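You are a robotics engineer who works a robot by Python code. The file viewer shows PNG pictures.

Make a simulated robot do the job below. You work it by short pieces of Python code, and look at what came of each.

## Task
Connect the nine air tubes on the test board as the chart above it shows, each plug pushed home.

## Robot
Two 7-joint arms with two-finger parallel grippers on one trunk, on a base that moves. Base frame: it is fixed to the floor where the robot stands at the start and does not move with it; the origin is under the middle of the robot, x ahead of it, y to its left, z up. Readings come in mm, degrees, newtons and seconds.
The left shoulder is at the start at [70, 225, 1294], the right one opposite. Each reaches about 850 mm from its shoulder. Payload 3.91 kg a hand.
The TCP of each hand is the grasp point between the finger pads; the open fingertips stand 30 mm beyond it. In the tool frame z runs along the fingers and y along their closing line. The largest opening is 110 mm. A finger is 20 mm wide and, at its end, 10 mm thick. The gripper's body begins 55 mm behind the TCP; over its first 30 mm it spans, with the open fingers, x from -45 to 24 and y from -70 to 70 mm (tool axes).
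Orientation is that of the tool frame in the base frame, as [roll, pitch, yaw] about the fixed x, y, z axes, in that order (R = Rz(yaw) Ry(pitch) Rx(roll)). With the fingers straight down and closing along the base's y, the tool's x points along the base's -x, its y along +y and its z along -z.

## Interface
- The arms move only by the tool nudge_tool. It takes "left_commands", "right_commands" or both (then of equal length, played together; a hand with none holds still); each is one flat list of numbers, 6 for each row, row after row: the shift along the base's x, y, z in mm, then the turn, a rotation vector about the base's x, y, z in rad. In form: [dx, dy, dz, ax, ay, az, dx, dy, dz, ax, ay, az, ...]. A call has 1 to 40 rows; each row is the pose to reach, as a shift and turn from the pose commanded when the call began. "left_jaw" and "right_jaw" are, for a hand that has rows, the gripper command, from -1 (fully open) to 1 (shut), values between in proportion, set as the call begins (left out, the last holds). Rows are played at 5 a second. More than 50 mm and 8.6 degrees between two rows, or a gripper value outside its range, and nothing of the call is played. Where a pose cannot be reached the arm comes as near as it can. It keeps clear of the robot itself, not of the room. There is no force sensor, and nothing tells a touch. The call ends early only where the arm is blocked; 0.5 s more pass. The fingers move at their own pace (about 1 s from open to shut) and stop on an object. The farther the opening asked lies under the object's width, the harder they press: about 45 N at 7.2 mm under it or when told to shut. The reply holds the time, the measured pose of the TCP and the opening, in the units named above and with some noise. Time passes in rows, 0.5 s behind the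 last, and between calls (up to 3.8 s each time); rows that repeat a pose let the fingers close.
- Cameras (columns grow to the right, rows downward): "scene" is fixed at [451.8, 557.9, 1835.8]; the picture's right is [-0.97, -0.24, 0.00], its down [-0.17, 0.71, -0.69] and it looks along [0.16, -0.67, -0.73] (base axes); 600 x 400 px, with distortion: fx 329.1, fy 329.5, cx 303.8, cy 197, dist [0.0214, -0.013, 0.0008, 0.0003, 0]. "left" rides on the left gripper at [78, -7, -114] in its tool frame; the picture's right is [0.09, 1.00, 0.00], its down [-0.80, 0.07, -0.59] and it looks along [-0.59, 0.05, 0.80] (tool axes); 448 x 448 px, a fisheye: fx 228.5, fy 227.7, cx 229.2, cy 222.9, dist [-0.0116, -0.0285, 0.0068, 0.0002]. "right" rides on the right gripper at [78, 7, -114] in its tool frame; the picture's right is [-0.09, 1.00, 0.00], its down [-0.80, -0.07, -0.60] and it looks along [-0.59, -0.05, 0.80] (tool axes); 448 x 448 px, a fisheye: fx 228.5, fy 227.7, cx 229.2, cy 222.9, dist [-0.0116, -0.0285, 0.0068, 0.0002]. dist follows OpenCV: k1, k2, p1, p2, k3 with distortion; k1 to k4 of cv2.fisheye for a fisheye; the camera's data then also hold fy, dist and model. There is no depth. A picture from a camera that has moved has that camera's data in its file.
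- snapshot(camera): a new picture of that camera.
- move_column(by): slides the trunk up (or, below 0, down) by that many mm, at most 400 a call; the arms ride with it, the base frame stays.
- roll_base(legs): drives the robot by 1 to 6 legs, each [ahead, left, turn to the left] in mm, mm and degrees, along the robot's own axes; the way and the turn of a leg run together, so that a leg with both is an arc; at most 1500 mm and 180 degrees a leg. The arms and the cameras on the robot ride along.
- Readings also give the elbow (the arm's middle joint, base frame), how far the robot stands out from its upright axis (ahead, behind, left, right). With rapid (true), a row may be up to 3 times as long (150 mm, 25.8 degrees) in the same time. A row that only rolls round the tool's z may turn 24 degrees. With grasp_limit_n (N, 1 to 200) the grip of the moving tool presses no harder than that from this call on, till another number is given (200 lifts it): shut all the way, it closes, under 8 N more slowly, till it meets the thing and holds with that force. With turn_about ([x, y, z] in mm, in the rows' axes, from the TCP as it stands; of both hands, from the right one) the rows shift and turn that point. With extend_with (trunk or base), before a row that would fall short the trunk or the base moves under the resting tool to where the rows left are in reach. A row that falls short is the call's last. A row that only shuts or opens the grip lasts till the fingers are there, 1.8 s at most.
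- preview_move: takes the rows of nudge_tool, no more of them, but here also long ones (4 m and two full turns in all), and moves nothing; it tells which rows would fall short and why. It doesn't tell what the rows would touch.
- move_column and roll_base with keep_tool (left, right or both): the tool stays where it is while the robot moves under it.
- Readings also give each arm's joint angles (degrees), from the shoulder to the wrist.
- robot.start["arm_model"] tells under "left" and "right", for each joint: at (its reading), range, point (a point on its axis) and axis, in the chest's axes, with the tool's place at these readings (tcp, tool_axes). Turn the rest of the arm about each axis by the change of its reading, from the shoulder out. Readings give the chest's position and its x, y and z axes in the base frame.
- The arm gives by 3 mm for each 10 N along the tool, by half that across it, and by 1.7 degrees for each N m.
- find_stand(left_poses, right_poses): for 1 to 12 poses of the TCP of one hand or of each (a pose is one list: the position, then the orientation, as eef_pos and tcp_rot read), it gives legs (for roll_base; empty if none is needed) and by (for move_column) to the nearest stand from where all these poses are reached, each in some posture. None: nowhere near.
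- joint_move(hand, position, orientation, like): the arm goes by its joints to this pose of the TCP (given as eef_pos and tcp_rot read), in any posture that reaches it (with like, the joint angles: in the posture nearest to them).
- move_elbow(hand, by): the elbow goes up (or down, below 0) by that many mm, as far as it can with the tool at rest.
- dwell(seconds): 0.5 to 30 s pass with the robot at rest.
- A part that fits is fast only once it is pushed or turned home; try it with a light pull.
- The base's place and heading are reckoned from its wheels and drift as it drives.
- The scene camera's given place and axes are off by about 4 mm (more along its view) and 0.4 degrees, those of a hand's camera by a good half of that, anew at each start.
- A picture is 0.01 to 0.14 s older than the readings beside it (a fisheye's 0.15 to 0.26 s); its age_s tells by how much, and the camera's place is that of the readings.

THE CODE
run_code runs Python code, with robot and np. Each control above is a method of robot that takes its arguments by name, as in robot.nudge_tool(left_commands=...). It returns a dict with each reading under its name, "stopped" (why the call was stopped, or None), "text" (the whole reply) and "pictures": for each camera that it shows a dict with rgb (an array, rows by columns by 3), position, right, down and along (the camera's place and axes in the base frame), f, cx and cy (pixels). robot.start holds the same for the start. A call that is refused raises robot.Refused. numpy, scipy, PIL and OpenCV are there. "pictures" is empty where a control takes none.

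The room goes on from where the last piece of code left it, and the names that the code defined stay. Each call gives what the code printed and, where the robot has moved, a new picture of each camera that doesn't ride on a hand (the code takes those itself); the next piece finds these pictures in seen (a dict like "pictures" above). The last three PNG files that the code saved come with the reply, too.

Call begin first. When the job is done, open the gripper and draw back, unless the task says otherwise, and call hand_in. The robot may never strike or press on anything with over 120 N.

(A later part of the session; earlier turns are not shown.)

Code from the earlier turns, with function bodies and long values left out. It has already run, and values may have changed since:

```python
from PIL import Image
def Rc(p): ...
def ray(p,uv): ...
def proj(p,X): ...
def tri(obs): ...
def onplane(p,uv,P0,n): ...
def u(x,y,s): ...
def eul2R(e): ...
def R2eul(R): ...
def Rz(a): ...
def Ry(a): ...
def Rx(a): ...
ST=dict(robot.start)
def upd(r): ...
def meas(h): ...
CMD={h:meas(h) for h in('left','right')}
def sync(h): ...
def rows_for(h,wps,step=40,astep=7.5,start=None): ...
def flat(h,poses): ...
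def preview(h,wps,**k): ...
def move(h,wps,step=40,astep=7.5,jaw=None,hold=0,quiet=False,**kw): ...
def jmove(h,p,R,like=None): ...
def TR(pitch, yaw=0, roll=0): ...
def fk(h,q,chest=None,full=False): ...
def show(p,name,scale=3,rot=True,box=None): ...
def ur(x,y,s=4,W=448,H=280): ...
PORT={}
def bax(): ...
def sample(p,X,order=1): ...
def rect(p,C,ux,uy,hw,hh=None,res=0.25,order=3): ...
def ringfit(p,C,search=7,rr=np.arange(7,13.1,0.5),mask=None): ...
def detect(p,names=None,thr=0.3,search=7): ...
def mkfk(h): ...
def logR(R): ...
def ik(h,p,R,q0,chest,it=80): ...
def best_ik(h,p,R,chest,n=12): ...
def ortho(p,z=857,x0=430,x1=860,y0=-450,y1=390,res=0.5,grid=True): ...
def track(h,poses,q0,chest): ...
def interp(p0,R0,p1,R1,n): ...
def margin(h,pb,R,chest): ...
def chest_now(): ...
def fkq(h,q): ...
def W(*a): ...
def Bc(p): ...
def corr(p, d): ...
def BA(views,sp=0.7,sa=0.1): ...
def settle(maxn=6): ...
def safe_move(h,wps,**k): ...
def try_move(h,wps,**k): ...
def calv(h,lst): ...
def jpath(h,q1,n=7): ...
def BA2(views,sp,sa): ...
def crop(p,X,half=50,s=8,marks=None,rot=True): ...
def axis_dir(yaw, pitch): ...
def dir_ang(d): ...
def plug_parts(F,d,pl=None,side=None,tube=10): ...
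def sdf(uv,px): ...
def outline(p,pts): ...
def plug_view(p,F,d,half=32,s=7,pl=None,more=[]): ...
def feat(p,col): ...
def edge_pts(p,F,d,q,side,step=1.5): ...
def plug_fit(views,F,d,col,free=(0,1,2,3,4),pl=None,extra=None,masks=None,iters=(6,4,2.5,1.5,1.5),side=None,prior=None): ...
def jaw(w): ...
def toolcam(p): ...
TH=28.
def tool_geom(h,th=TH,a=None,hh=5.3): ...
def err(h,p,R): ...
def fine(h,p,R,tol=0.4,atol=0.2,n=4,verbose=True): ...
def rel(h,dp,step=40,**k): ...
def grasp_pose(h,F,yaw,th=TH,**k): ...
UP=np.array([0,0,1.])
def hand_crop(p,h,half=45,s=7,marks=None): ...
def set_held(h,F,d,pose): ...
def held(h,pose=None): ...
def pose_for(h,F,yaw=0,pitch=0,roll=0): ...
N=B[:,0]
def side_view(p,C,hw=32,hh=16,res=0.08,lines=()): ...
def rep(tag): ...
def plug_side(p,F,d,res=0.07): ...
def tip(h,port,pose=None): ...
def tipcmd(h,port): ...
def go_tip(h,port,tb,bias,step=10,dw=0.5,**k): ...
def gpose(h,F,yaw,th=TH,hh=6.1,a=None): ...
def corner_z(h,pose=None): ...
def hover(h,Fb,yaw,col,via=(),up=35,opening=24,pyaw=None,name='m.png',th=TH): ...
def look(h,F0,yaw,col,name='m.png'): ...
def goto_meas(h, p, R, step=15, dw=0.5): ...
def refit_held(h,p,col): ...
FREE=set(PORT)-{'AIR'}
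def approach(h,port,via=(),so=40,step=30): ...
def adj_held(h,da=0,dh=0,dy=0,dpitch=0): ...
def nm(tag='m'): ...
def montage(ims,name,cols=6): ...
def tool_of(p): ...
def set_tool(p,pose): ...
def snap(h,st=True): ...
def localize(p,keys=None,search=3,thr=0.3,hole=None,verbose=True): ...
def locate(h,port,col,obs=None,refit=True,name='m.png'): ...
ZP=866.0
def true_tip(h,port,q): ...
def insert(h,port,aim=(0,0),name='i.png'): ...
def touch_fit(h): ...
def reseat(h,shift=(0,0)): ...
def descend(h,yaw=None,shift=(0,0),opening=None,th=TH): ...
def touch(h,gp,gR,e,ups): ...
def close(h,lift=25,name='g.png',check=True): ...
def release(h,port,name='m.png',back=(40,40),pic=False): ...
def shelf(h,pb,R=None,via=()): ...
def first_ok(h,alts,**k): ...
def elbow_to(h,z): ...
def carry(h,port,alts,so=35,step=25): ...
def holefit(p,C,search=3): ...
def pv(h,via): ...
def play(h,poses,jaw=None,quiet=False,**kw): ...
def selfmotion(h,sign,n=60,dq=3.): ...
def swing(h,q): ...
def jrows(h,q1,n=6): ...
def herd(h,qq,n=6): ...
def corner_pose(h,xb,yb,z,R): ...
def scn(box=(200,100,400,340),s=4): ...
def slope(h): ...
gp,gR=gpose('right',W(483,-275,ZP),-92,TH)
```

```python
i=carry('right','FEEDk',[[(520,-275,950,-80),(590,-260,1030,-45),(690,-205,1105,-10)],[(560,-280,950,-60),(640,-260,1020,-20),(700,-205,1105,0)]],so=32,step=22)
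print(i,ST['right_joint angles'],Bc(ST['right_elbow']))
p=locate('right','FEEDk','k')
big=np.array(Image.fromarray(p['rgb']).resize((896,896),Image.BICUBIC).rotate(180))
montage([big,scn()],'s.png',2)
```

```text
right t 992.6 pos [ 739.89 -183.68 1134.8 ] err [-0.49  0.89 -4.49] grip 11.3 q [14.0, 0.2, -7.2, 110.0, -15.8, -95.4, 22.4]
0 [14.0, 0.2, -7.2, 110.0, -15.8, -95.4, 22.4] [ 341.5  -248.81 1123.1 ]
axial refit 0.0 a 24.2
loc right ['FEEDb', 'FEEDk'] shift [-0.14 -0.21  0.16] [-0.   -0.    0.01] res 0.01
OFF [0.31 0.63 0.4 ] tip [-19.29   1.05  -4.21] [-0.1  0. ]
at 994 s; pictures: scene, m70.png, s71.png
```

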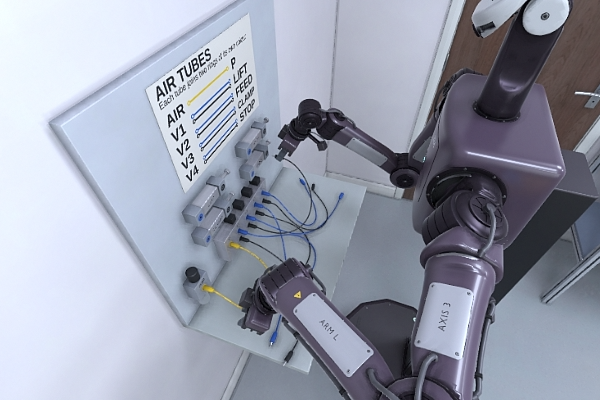

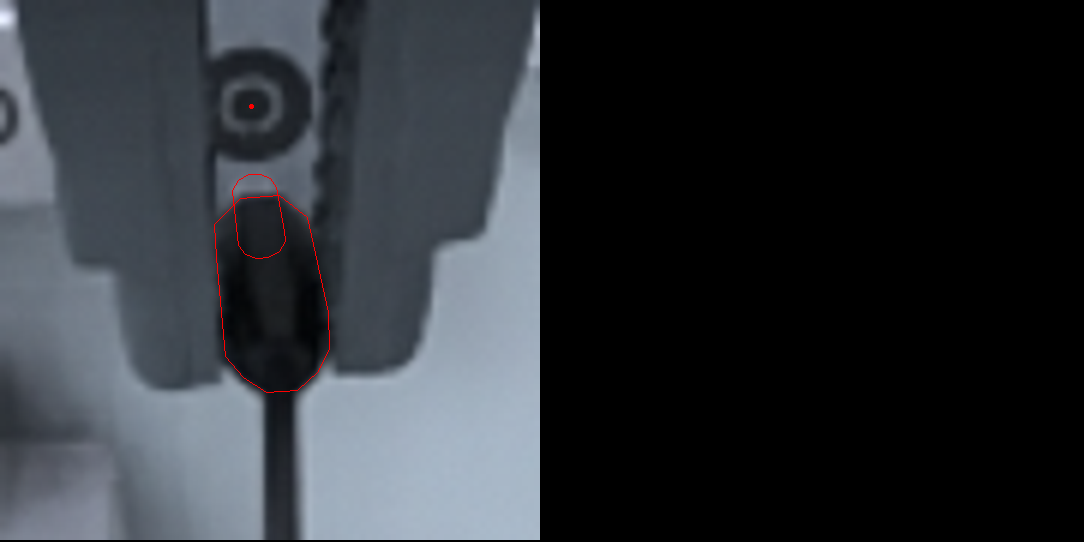

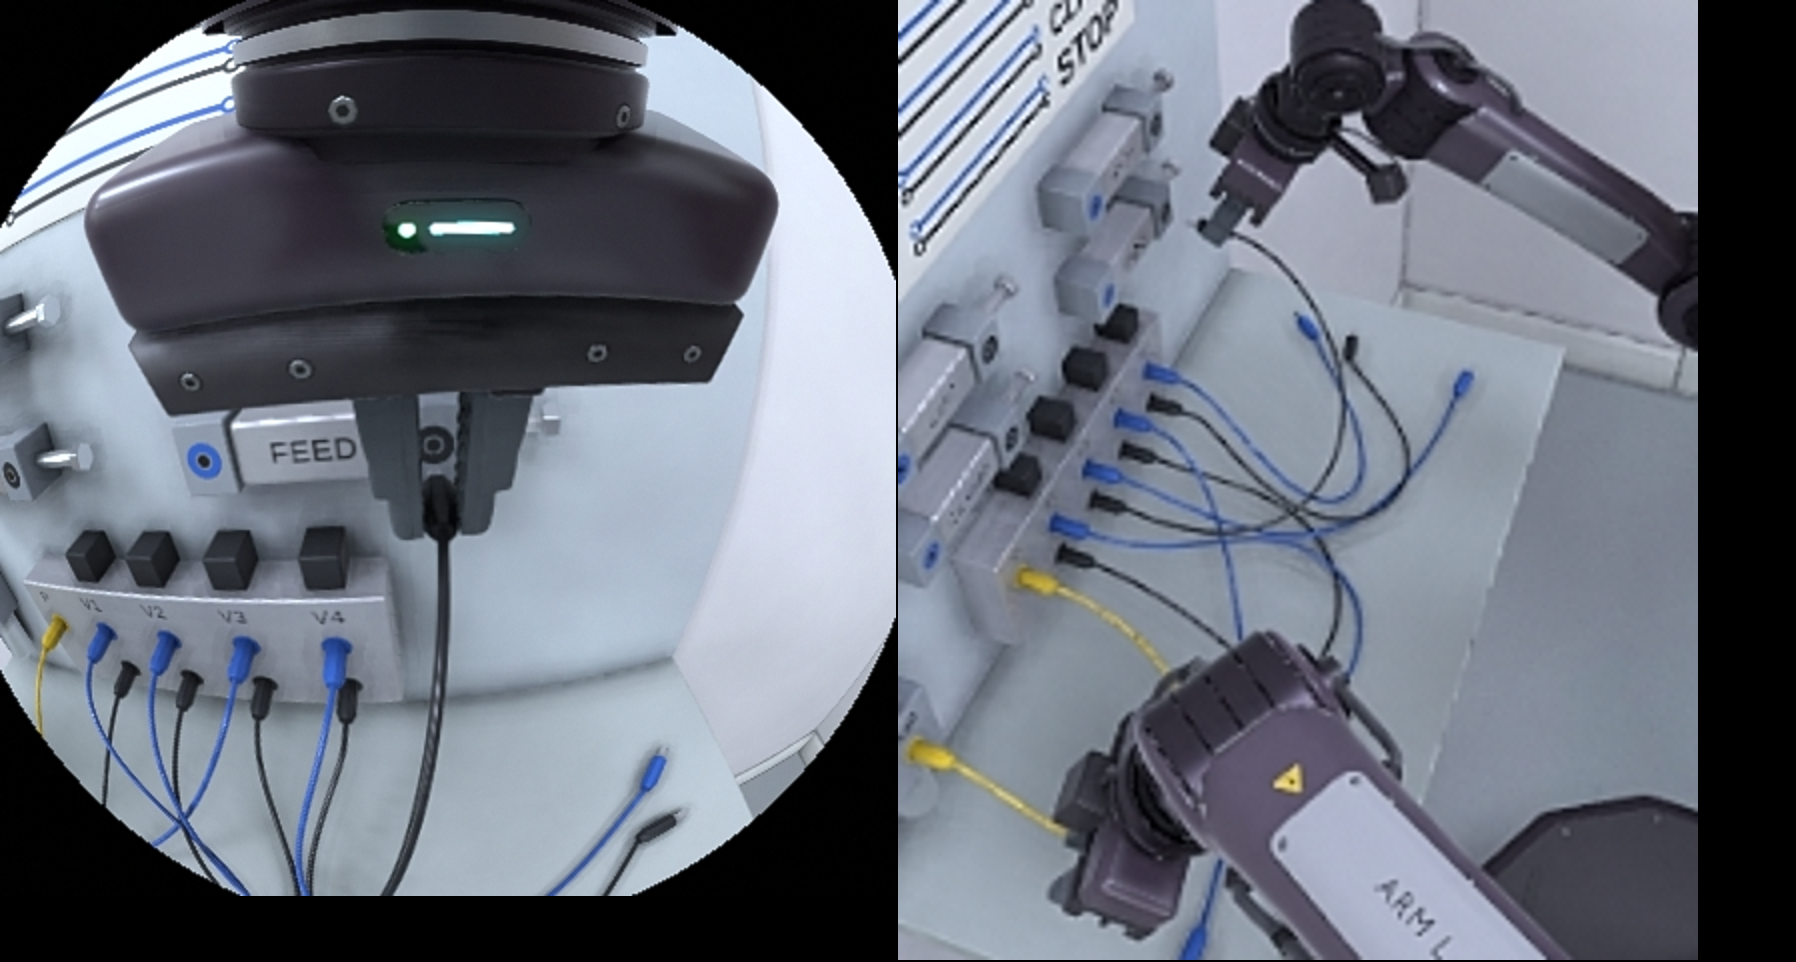

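```python
if insert('right','FEEDk'): release('right','FEEDk',pic=True,back=(45,20))
```

```text
fix ['FEEDb', 'FEEDk'] [-16.99   0.35   0.32] [-0.59  0.76 -4.29]
 fix ['FEEDb', 'FEEDk'] [-14.25  -0.21   0.69] [-0.85  0.55 -3.6 ]
 fix ['FEEDb', 'FEEDk'] [-12.37  -0.93  -0.12] [-2.09 -0.27 -4.06]
enter 0 [(-4.8, 1.0, 1.0), (-1.1, 0.8, 1.8), (1.5, -0.0, -1.3), (3.6, 0.1, 0.4), (6.3, 1.0, -0.8)]
push [ 7.6  9.2 12.4 12.6 12.6] at [12.57 -0.74  0.05] grip 11.3
pull [12.47 -0.75  0.21]
camera at home [12.45 -0.58 -0.03] ['FEEDb']
GOOD
STOPPED None [ 15.55  -0.33 -10.16]
t: 1014.8
left_eef_pos: [654.0, 260.1, 1082.2]
left_tcp_rot: [-179.7, 30.3, -176.5]
left_grip_width: 22.3
left_joint angles: [107.8, 87.7, -128.9, 125.4, -47.5, -31.7, 126.5]
left_elbow: [340.3, 462.6, 1407.7]
right_eef_pos: [708.8, -266.4, 1172.8]
right_tcp_rot: [-180.0, 28.8, 173.4]
right_grip_width: 24.4
right_joint angles: [17.7, -7.5, 0.6, 111.8, -33.8, -102.6, 30.8]
right_elbow: [337.4, -243.9, 1129.6]
right hand out of reach, approached as far as the arm can: row 2 (row 2: the arm would meet the robot's body; short by 22.0 mm and 0.0 degrees)
right joints allow a turn about the tool's z of: [200.0, 0.0]
trunk travel left (down, up): [-904.0, 36.0]
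robot x, y, heading: [180.0, -38.4, -6.9]
stands out: [578.0, 265.0, 595.0, 285.0]
chest position: [183.3, -41.0, 1408.2]
chest axes: [[0.9929, -0.1192, -0.0033], [0.1192, 0.9929, -0.0015], [0.0034, 0.0011, 1.0]]
Traceback (most recent call last):
  File "code58", line 53, in release
    rel(h,-10*N+20*UP,step=10,quiet=True); rel(h,-back[0]*N+back[1]*UP,step=25,quiet=True)
                                           ~~~^^^^^^^^^^^^^^^^^^^^^^^^^^^^^^^^^^^^^^^^^^^^
  File "code31", line 17, in rel
    cp,cR=CMD[h]; return move(h,[(cp+np.array(dp),cR)],step=step,**k)
                         ~~~~^^^^^^^^^^^^^^^^^^^^^^^^^^^^^^^^^^^^^^^^
  File "code3", line 47, in move
    return play(h,poses,jaw,quiet,**kw)
  File "code77", line 16, in play
    print('STOPPED',r['stopped'],e); print(r['text']); settle(); sync(h); raise RuntimeError('stopped')
                                                                          ^^^^^^^^^^^^^^^^^^^^^^^^^^^^^
RuntimeError: stopped
at 1016 s; pictures: scene, i72.png
```

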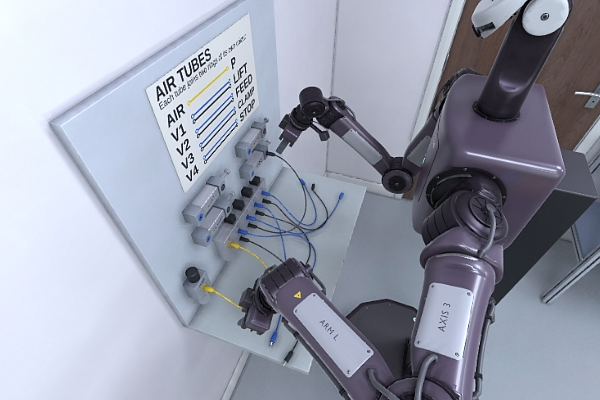

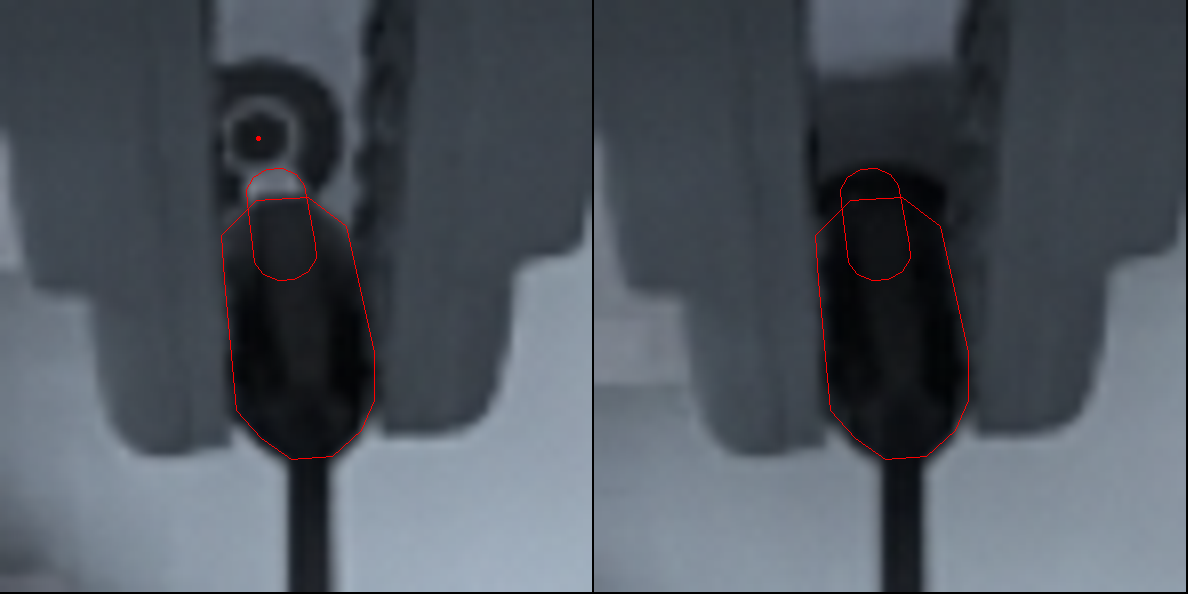

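```python
FREE.discard('FEEDk')
p=snap('right'); q=localize(p,list(FREE),verbose=False)
big=np.array(Image.fromarray(p['rgb']).crop((44,0,404,240)).resize((900,600),Image.BICUBIC).rotate(180))
montage([big,plug_view(q,PORT['FEEDk'],N,30,10)],'m.png',2)
print(slope('right'))
for s in (1,-1):
    o=selfmotion('right',s,n=100)
    print(s,len(o))
    for qq,m,e in o[::15]+o[-1:]: print(np.round(qq),round(m,1),np.round(e))
elbow_to('right',1260)
```

```text
[ -3.6 -20.3  -3.4]
1 50
[  18.   -7.   -0.  112.  -31. -102.   29.] 12.6 [ 361. -210. 1131.]
[  17.    3.  -13.  113.    5. -101.    8.] 13.8 [ 360. -259. 1129.]
[  23.   12.  -26.  111.   41. -103.  -13.] 11.7 [ 382. -302. 1144.]
[  34.   21.  -42.  107.   74. -110.  -31.] 4.7 [ 422. -344. 1182.]
[  38.   24.  -47.  105.   83. -113.  -35.] 1.4 [ 434. -355. 1197.]
-1 18
[  18.   -8.    1.  112.  -36. -103.   32.] 12.2 [ 362. -203. 1132.]
[  24.  -21.   16.  107.  -71. -109.   51.] 2.4 [ 384. -145. 1158.]
[  25.  -23.   18.  107.  -75. -111.   53.] 0.4 [ 388. -137. 1163.]
elbow None [17.7, -7.5, 0.6, 111.8, -33.8, -102.6, 30.8] [ 362.8  -204.22 1129.6 ]
at 1017 s; pictures: scene, m73.png
```

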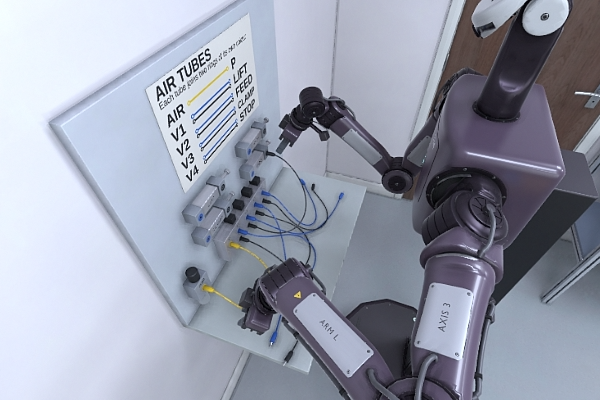

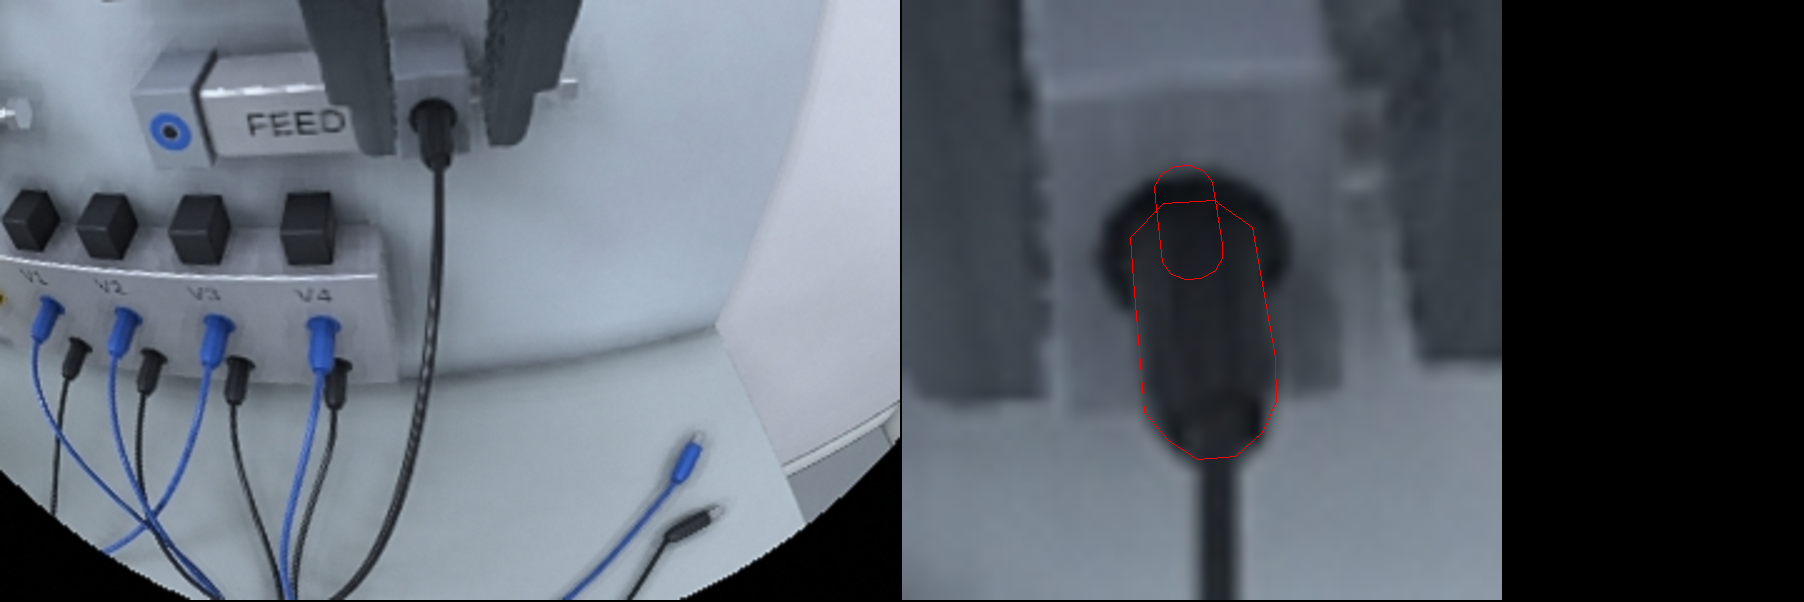

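```python
first_ok('right',[[(W(730,-270,1160),TR(28,0)),(W(700,-340,1090),TR(30,0)),(W(640,-340,1000),TR(30,0))]],step=25)
print(slope('right'),Bc(ST['right_elbow']))
```

```text
0 right hand would fall short: row 1, 2, 3, 4, 5, 6 (row 1: the arm would meet the robot's body; short by 29.0 mm and 0.0 degrees; another posture of the arm reaches the la
Traceback (most recent call last):
  File "code136", line 1, in <module>
    first_ok('right',[[(W(730,-270,1160),TR(28,0)),(W(700,-340,1090),TR(30,0)),(W(640,-340,1000),TR(30,0))]],step=25)
    ~~~~~~~~^^^^^^^^^^^^^^^^^^^^^^^^^^^^^^^^^^^^^^^^^^^^^^^^^^^^^^^^^^^^^^^^^^^^^^^^^^^^^^^^^^^^^^^^^^^^^^^^^^^^^^^^^
  File "code68", line 7, in first_ok
    raise RuntimeError('none')
RuntimeError: none
at 1017 s; pictures: scene
```

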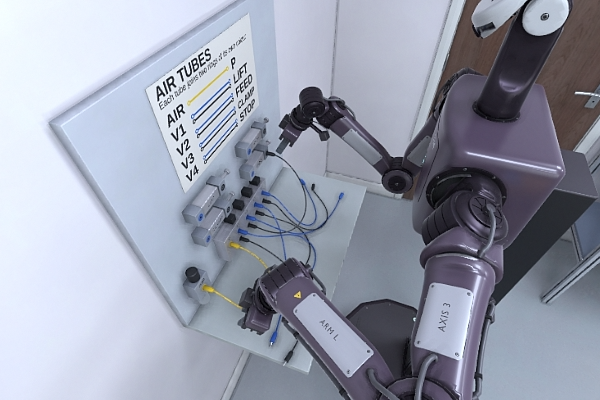

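```python
print(Bc(CMD['right'][0]))
for nmx,w in dict(a=[(W(735,-185,1175),TR(40,0))],b=[(W(745,-185,1170),TR(36,0))],c=[(W(740,-230,1170),TR(42,0))],d=[(W(735,-185,1175),TR(40,0)),(W(730,-280,1160),TR(45,0)),(W(700,-340,1080),TR(40,0)),(W(640,-340,1000),TR(30,0))]).items():
    print(nmx,preview('right',w)[:200])
```

```text
[ 734.25 -184.53 1173.  ]
a every row is in reach
b every row is in reach
c every row is in reach
d every row is in reach
at 1017 s; pictures: scene
```

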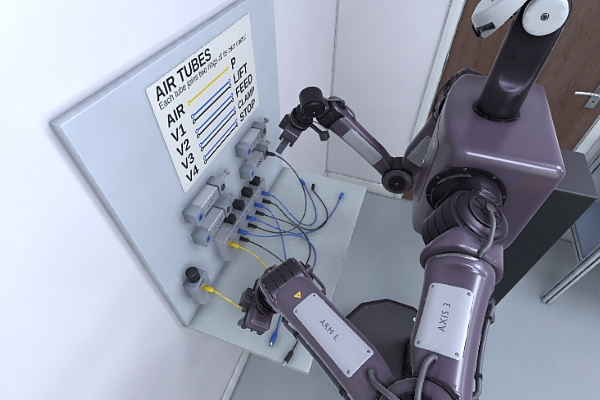

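```python
safe_move('right',[(W(735,-185,1175),TR(40,0)),(W(730,-280,1160),TR(45,0)),(W(700,-340,1080),TR(40,0)),(W(640,-340,1000),TR(30,0))],step=25)
print(slope('right'),Bc(ST['right_elbow']))
```

```text
right t 1021.5 pos [ 643.94 -340.93  999.9 ] err [ 3.94 -0.93 -0.1 ] grip 24.4 q [-9.1, -1.4, 25.0, 111.9, -44.7, -69.1, 22.0]
[ -4.3 -41.6   3.6] [ 220.19 -246.8  1112.2 ]
at 1021 s; pictures: scene
```

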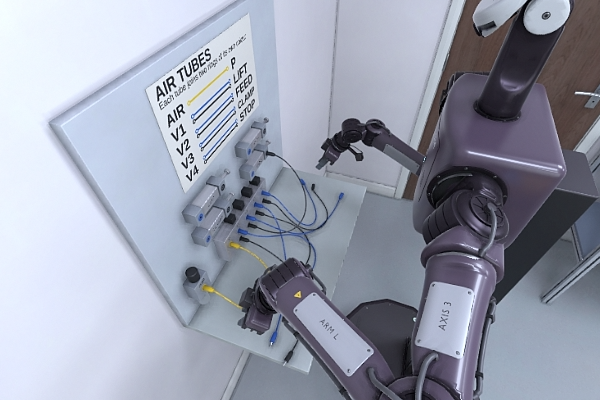

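```python
elbow_to('right',1175)
if Bc(ST['right_elbow'])[1]<-350:
    hover('right',(552,-327),-93,'b',via=[(W(600,-340,970),TR(28,-60))],opening=24)
    print(ST['right_joint angles'],Bc(ST['right_elbow']))
```

```text
elbow None [-11.1, 37.8, 3.7, 111.0, -53.5, -51.0, 70.2] [ 219.98 -430.8  1175.8 ]
right t 1026.4 pos [ 556.37 -302.78  927.6 ] err [ 3.03 -1.42  1.96] grip 24.4 q [-4.5, 29.4, -27.3, 103.9, -0.3, -100.9, 122.3]
plug [ 552.53 -325.73  866.    -95.69    0.  ] 0.13
[-4.6, 29.4, -27.2, 103.9, -0.4, -100.8, 122.2] [ 246.75 -386.5  1142.  ]
at 1027 s; pictures: scene, m74.png
```

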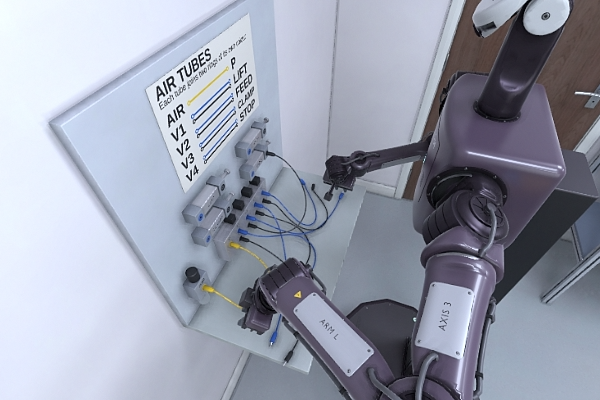

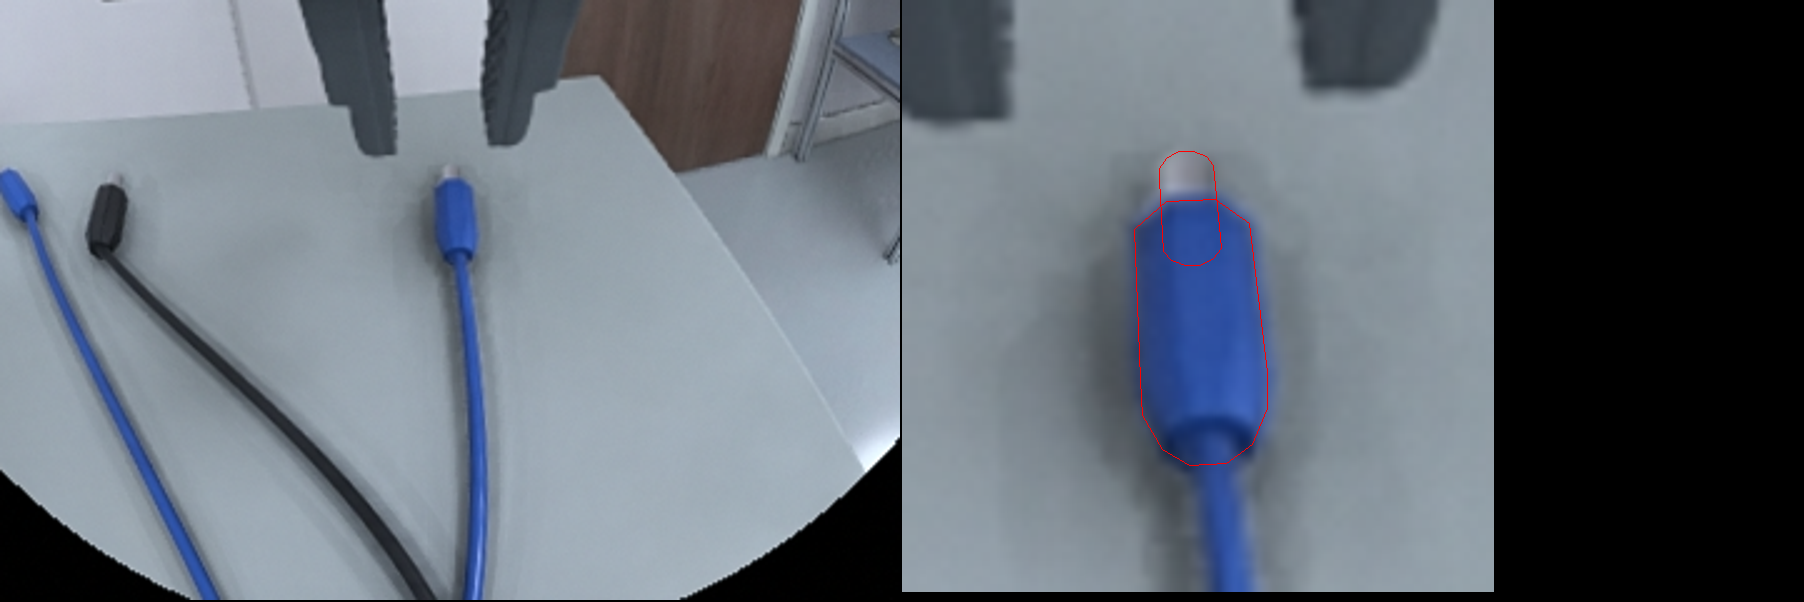

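```python
if descend('right'):
    close('right',lift=15)
    for alt in ([(500,-290,885,-105),(470,-240,895,-110),(480,-230,950,-90)],[(500,-285,885,-95),(480,-250,900,-95),(490,-240,950,-80)]):
        print(preview('right',pv('right',alt))[:200])
```

```text
corner z [862.08 861.08 860.98] xy err [-0.56 -1.29]
plug [ 551.88 -324.77  866.77  -95.68    0.  ] in tool: a 21.2 y -0.6 fit 0.16
grip 11.1 11.1
axial refit 0.6 a 21.8
every row is in reach
every row is in reach
at 1039 s; pictures: scene, g75.png
```

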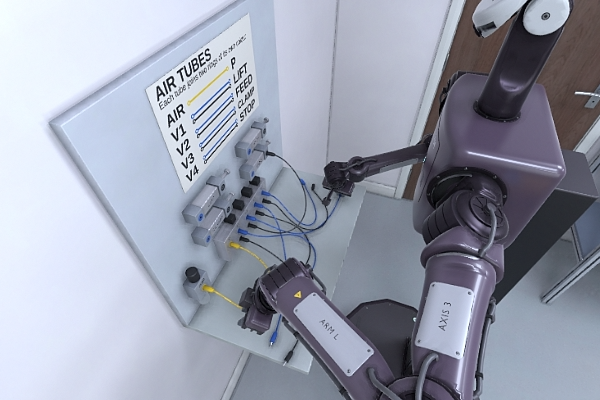

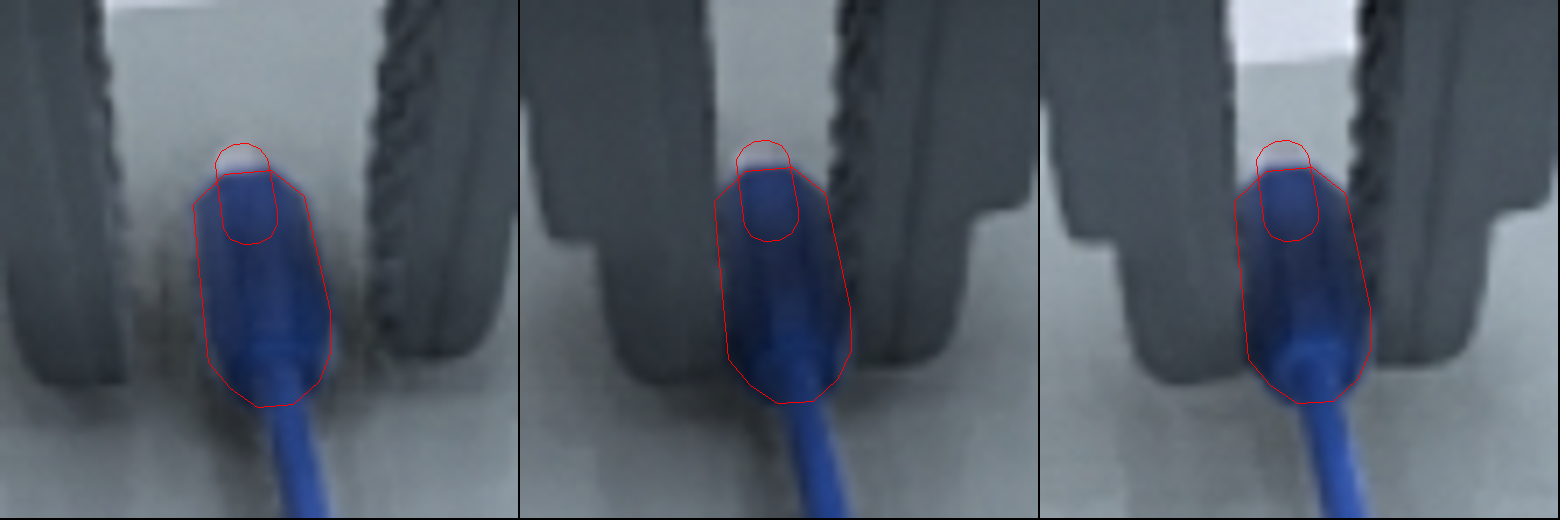

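```python
safe_move('right',pv('right',[(500,-290,885,-100),(475,-245,893,-100)]),step=15); a=scn((230,130,380,300),5)
safe_move('right',pv('right',[(480,-240,950,-90)]),step=15); b=scn((230,130,380,300),5)
print(slope('right'),Bc(ST['right_elbow']))
montage([a,b],'m.png',2)
```

```text
right t 1041.6 pos [ 482.02 -218.94  917.3 ] err [ 2.37 -0.35  0.16] grip 11.1 q [-5.3, 28.9, -42.5, 108.4, 2.7, -107.3, 140.7]
right t 1042.8 pos [ 481.73 -211.93  974.6 ] err [1.73 1.26 0.46] grip 11.1 q [-5.5, 31.2, -41.8, 119.1, -2.4, -113.4, 136.3]
[ 21.4 -16.5   9.7] [ 240.62 -391.92 1145.5 ]
at 1043 s; pictures: scene, m76.png
```

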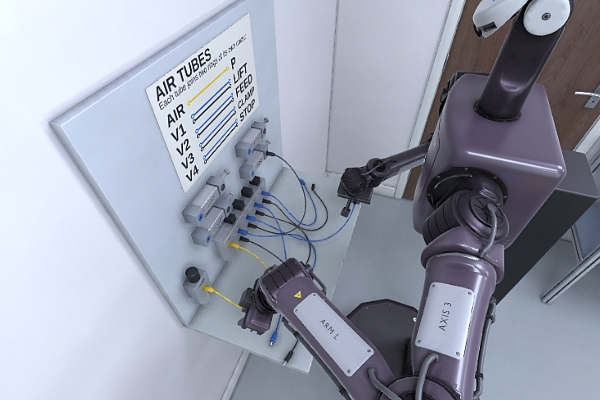

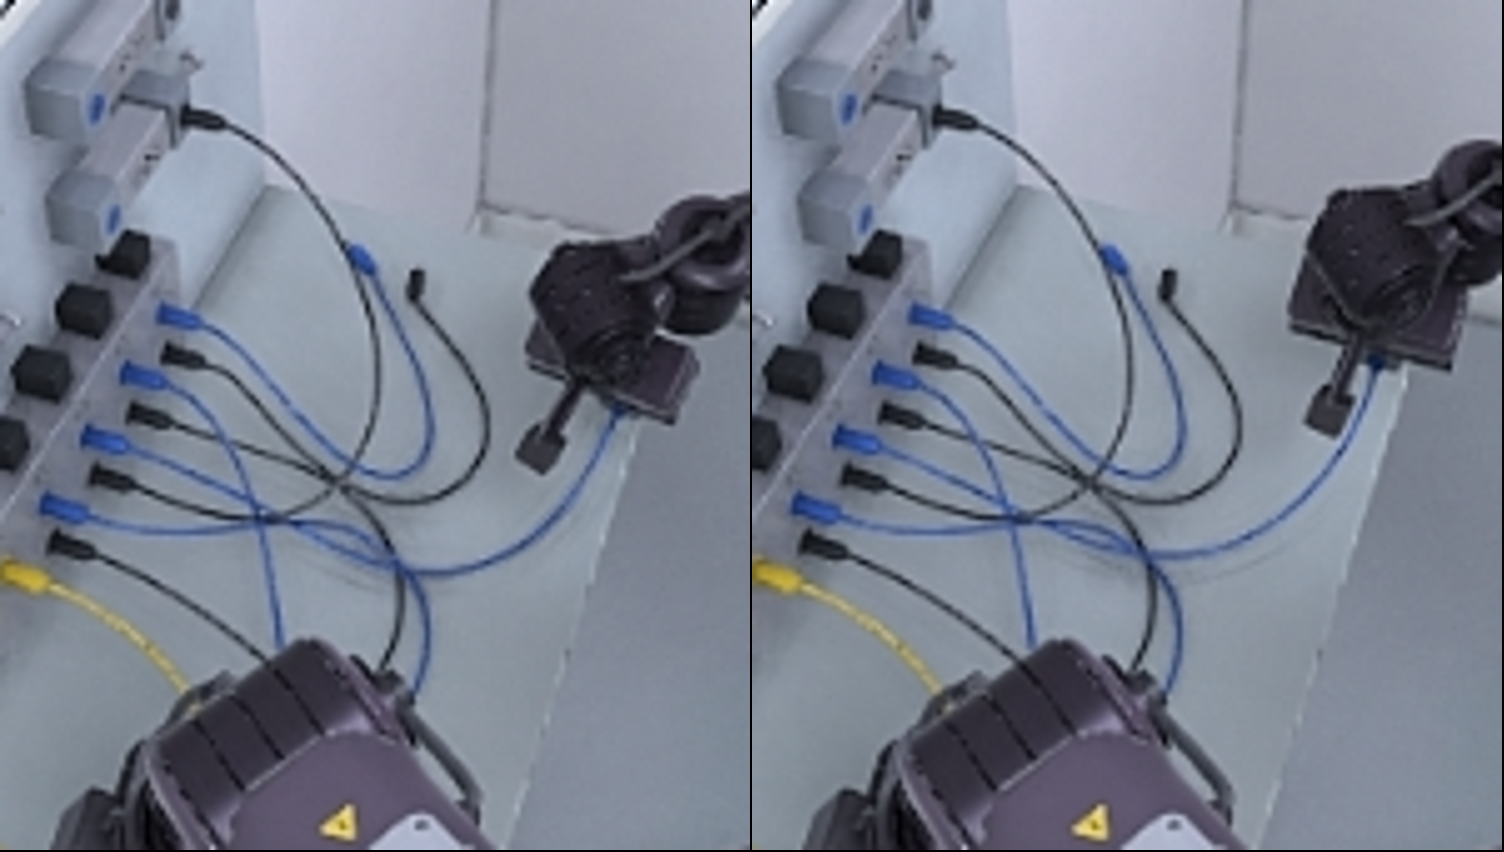

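```python
first_ok('right',[pv('right',[(520,-230,950,-55),(550,-190,965,-15)]),pv('right',[(530,-240,940,-55),(560,-200,950,-15)])],step=20,astep=6.5)
print(slope('right'),Bc(ST['right_elbow']))
o=selfmotion('right',1,n=100)
for qq,m,e in o[::12]+o[-1:]: print(np.round(qq),round(m,1),np.round(e))
```

```text
right t 1045.9 pos [ 526.59 -183.38  988.5 ] err [ 2.49 -0.32 -0.64] grip 11.1 q [1.6, 49.8, -47.9, 128.1, -27.6, -78.8, 103.5]
[-6.6 -1.8  1.5] [ 265.94 -468.55 1205.2 ]
[  1.  50. -48. 128. -25. -79. 102.] 15.8 [ 266. -465. 1206.]
[ -1.  50. -52. 129.   2. -79.  78.] 15.3 [ 257. -466. 1206.]
[ -1.  49. -59. 128.  28. -79.  55.] 15.9 [ 256. -459. 1199.]
[  0.  44. -63. 126.  54. -78.  31.] 17.7 [ 258. -440. 1181.]
[ -4.  35. -60. 124.  75. -75.   5.] 8.6 [ 242. -403. 1154.]
[-16.  19. -45. 124.  79. -67. -18.] 5.4 [ 183. -330. 1129.]
[-28.  -2. -30. 125.  69. -56. -35.] 14.7 [ 126. -224. 1136.]
[-35. -22. -21. 126.  58. -48. -47.] 0.8 [ 109. -124. 1172.]
at 1046 s; pictures: scene
```

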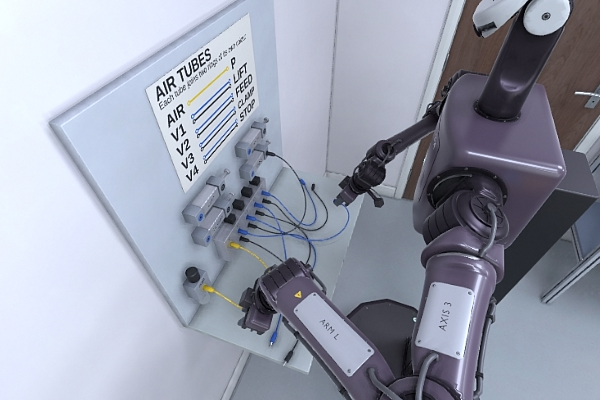

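```python
o=selfmotion('right',-1,n=100)
for qq,m,e in o[::8]+o[-1:]: print(np.round(qq),round(m,1),np.round(e))
for alt in ([(590,-130,1060,5),(680,-85,1125,5),(770,-75,1115,0),(812,-75,1115,0)],[(590,-130,1060,20,15),(680,-85,1125,15,10),(770,-75,1115,0),(812,-75,1115,0)]):
    print(preview('right',pv('right',alt))[:250])
```

```text
[  2.  50. -48. 128. -30. -79. 105.] 16.0 [ 268. -464. 1205.]
[  6.  48. -48. 127. -47. -78. 121.] 17.1 [ 283. -459. 1202.]
[ 12.  47. -51. 126. -63. -78. 138.] 18.5 [ 306. -454. 1201.]
[ 21.  46. -59. 124. -75. -75. 154.] 9.0 [ 338. -451. 1210.]
[ 35.  47. -73. 124. -80. -72. 167.] 4.4 [ 377. -451. 1233.]
[ 42.  47. -81. 124. -80. -69. 172.] -0.4 [ 397. -451. 1248.]
every row is in reach
every row is in reach
at 1046 s; pictures: scene
```

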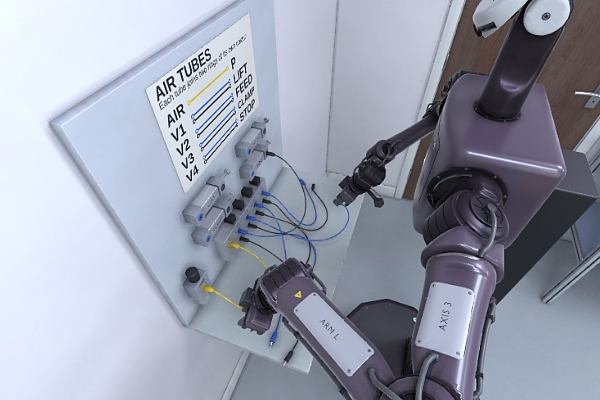

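```python
safe_move('right',pv('right',[(580,-140,1050,20,20)]),step=20,astep=6.5)
elbow_to('right',1300)
i=carry('right','FEEDb',[[(620,-105,1110,15,15),(690,-82,1128,8,5)]],so=32,step=20)
print(i,ST['right_joint angles'],Bc(ST['right_elbow']))
p=locate('right','FEEDb','b')
big=np.array(Image.fromarray(p['rgb']).resize((896,896),Image.BICUBIC).rotate(180))
montage([big,scn()],'s.png',2)
```

```text
right t 1047.7 pos [ 550.74 -152.35 1066.3 ] err [ 2.17 -0.91  2.79] grip 11.1 q [63.0, 67.5, -122.5, 138.2, 26.6, -51.9, 62.8]
elbow None [34.4, 70.2, -92.6, 138.5, 22.4, -51.0, 55.4] [ 314.72 -524.9  1308.9 ]
right t 1053.1 pos [ 746.63  -75.63 1139.5 ] err [ 3.51 -1.06  0.16] grip 11.1 q [89.0, 23.4, -93.6, 93.6, -75.7, -27.4, 157.1]
0 [89.0, 23.4, -93.6, 93.6, -75.7, -27.4, 157.1] [ 533.36 -351.79 1403.  ]
axial refit -0.2 a 21.6
loc right ['CLAMPk', 'FEEDb'] shift [ 0.05  0.27 -0.68] [ 0.01 -0.    0.02] res 0.02
OFF [ 0.36  0.21 -0.8 ] tip [-15.66  -1.09  -0.33] [ 0.1 -0.1]
at 1054 s; pictures: scene, m77.png, s78.png
```

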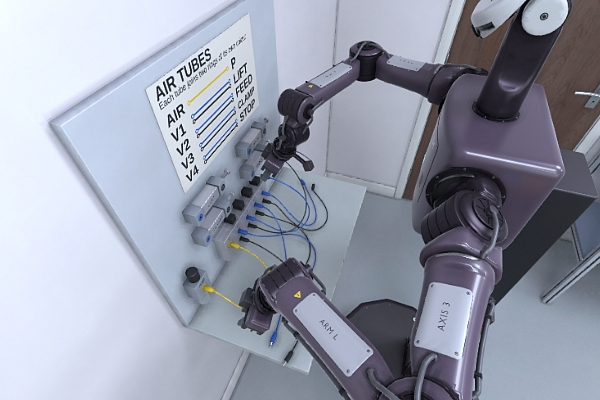

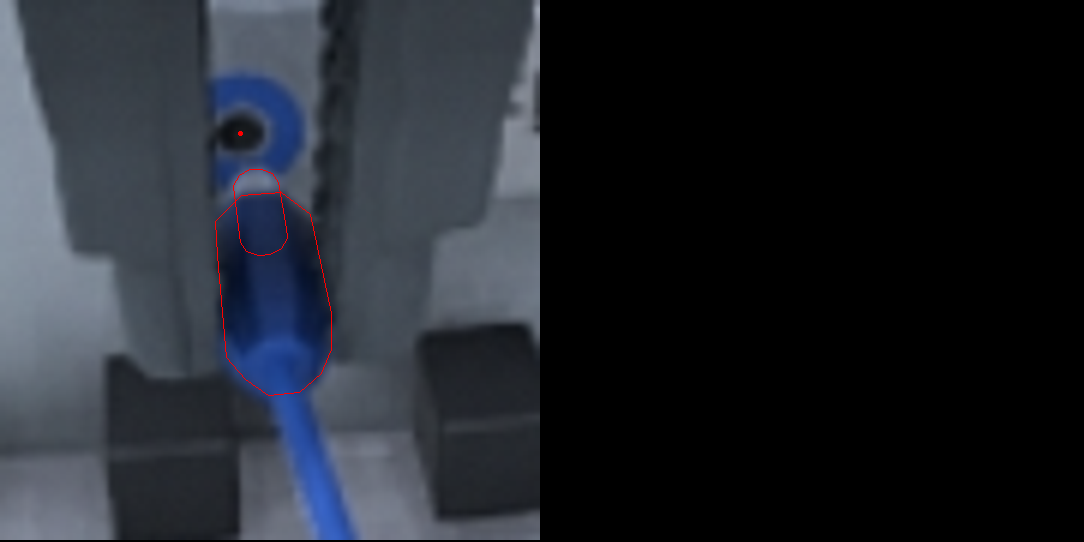

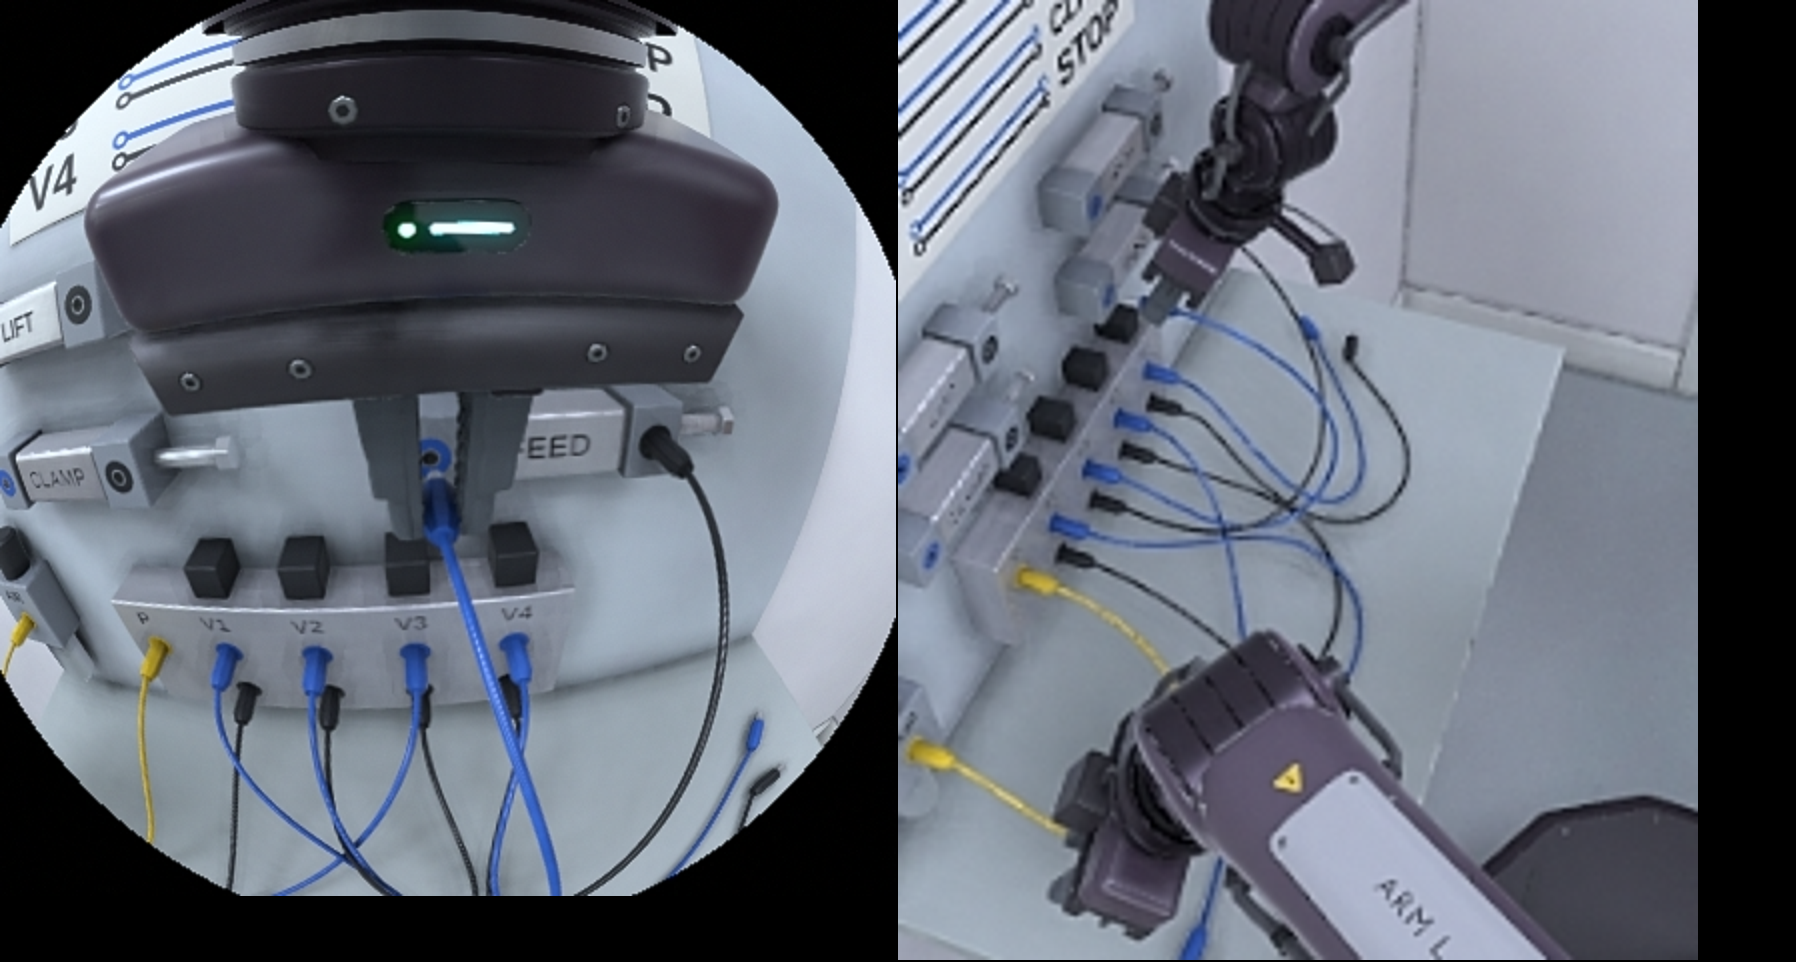

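```python
def chk(h,port,back=(45,20)):
    P=PORT[port]; w=[pose_for(h,P+12*N),pose_for(h,P),pose_for(h,P-10*N+20*UP),pose_for(h,P-(10+back[0])*N+(20+back[1])*UP)]
    t=preview(h,w); print(t[:220]); return 'every row' in t
if chk('right','FEEDb'):
    if insert('right','FEEDb'): release('right','FEEDb',pic=True,back=(45,20))
```

```text
every row is in reach
 fix ['CLAMPk', 'FEEDb'] [-17.09   0.58  -0.08] [ 3.09 -0.73  0.39]
 fix ['CLAMPk', 'FEEDb'] [-15.02  -0.34   0.09] [ 2.07 -1.07  0.48]
 fix ['CLAMPk', 'FEEDb'] [-9.89 -0.05  0.38] [ 3.69 -0.95  0.82]
enter 0 [(-4.8, -0.1, 0.3), (-0.6, 1.3, 1.2), (3.0, 0.2, -0.5), (3.9, 0.0, -0.4), (6.3, 0.2, 0.4)]
push [ 7.1  8.3 10.9 11. ] at [11.03  0.83  1.02] grip 11.1
pull [10.93  0.84  1.11]
camera at home [12.05 -0.3   0.29] ['CLAMPk']
GOOD
at 1074 s; pictures: scene, i79.png, m80.png
```

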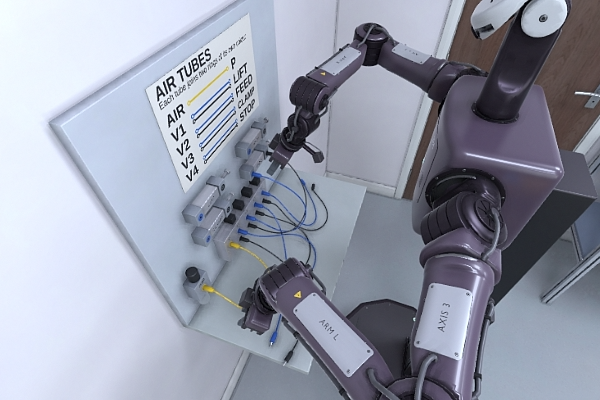

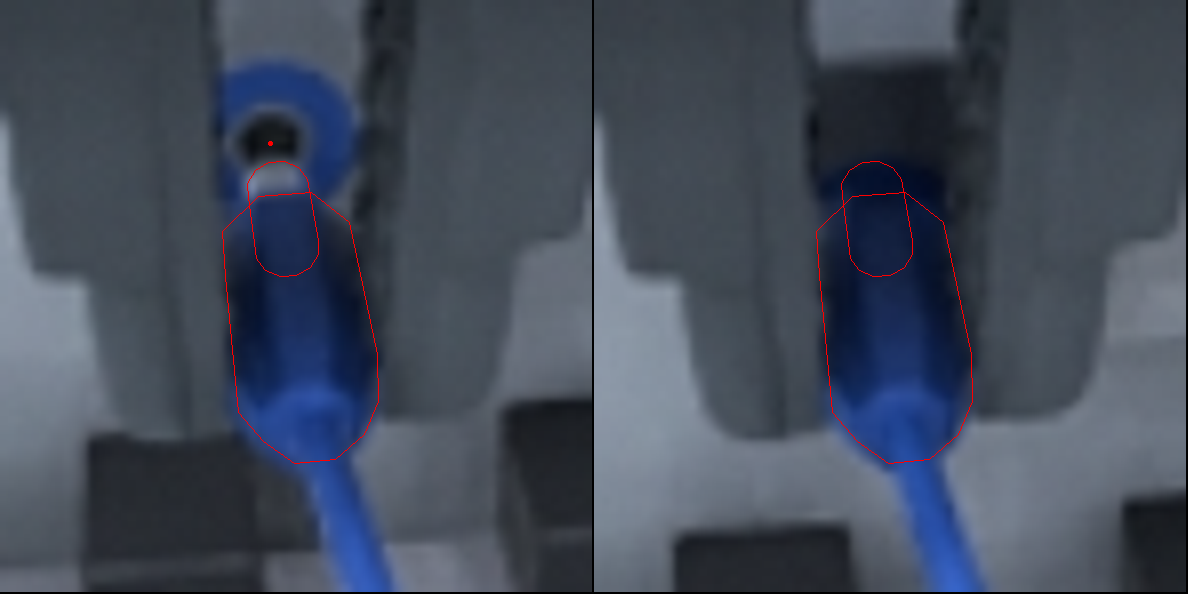

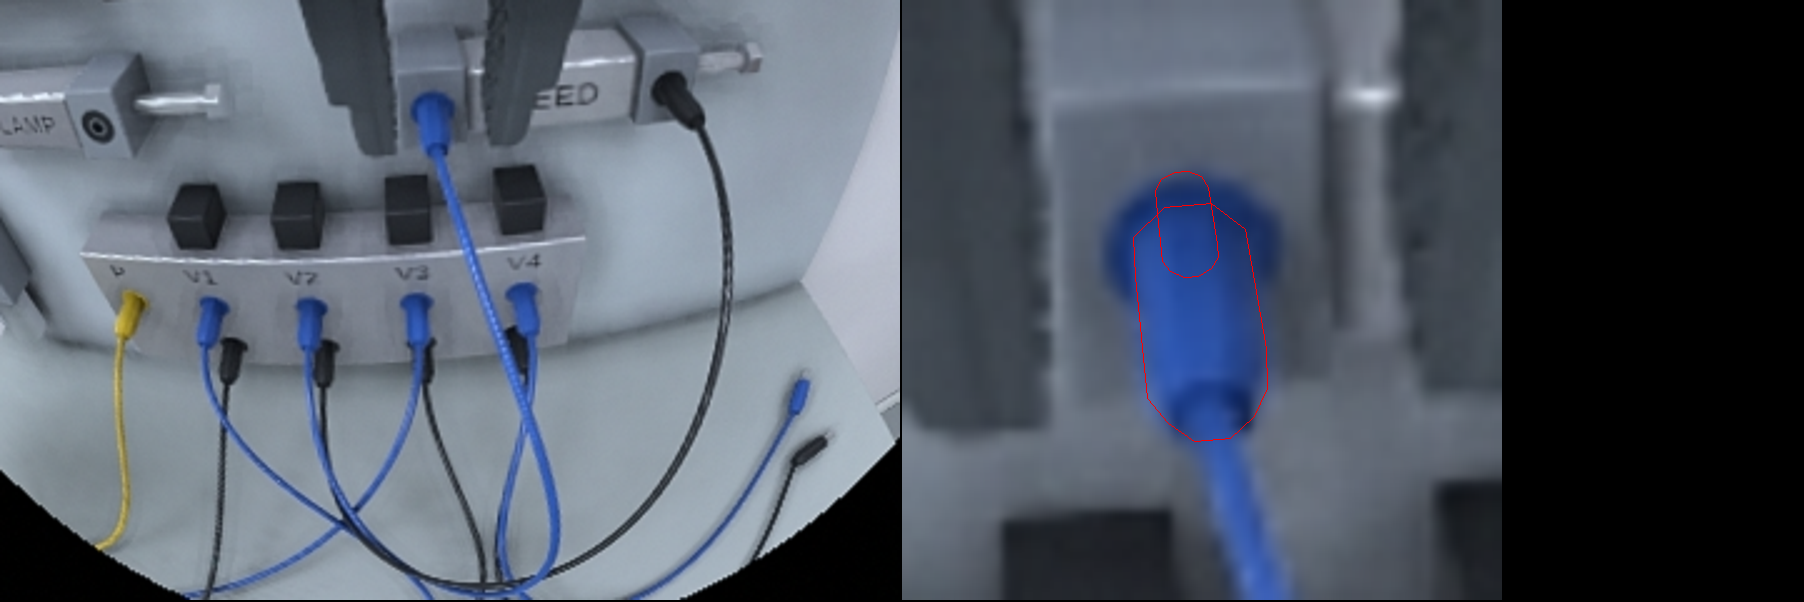

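```python
safe_move('right',[(W(700,-120,1200),TR(30,0)),(W(690,-300,1180),TR(30,0)),(W(690,-330,1000),TR(28,-20))],step=35)
print(slope('right'),Bc(ST['right_elbow']))
hover('right',(740,-348),-40,'b',opening=24)
print(ST['right_joint angles'],Bc(ST['right_elbow']))
```

```text
right t 1078.3 pos [ 694.78 -331.33  999.1 ] err [ 4.78 -1.33 -0.9 ] grip 24.4 q [83.0, 58.8, -113.2, 103.2, -46.9, -34.3, 146.2]
[15.7  9.6 25.7] [ 418.55 -491.86 1375.  ]
right t 1079.3 pos [ 724.69 -331.45  926.4 ] err [4.36 0.05 0.76] grip 24.4 q [68.9, 44.3, -104.5, 82.1, -50.7, -37.9, 162.8]
plug [ 736.55 -342.45  866.    -41.47    0.  ] 0.12
[68.9, 44.4, -104.6, 82.0, -50.5, -37.8, 162.6] [ 457.54 -446.16 1316.6 ]
at 1081 s; pictures: scene, m81.png
```

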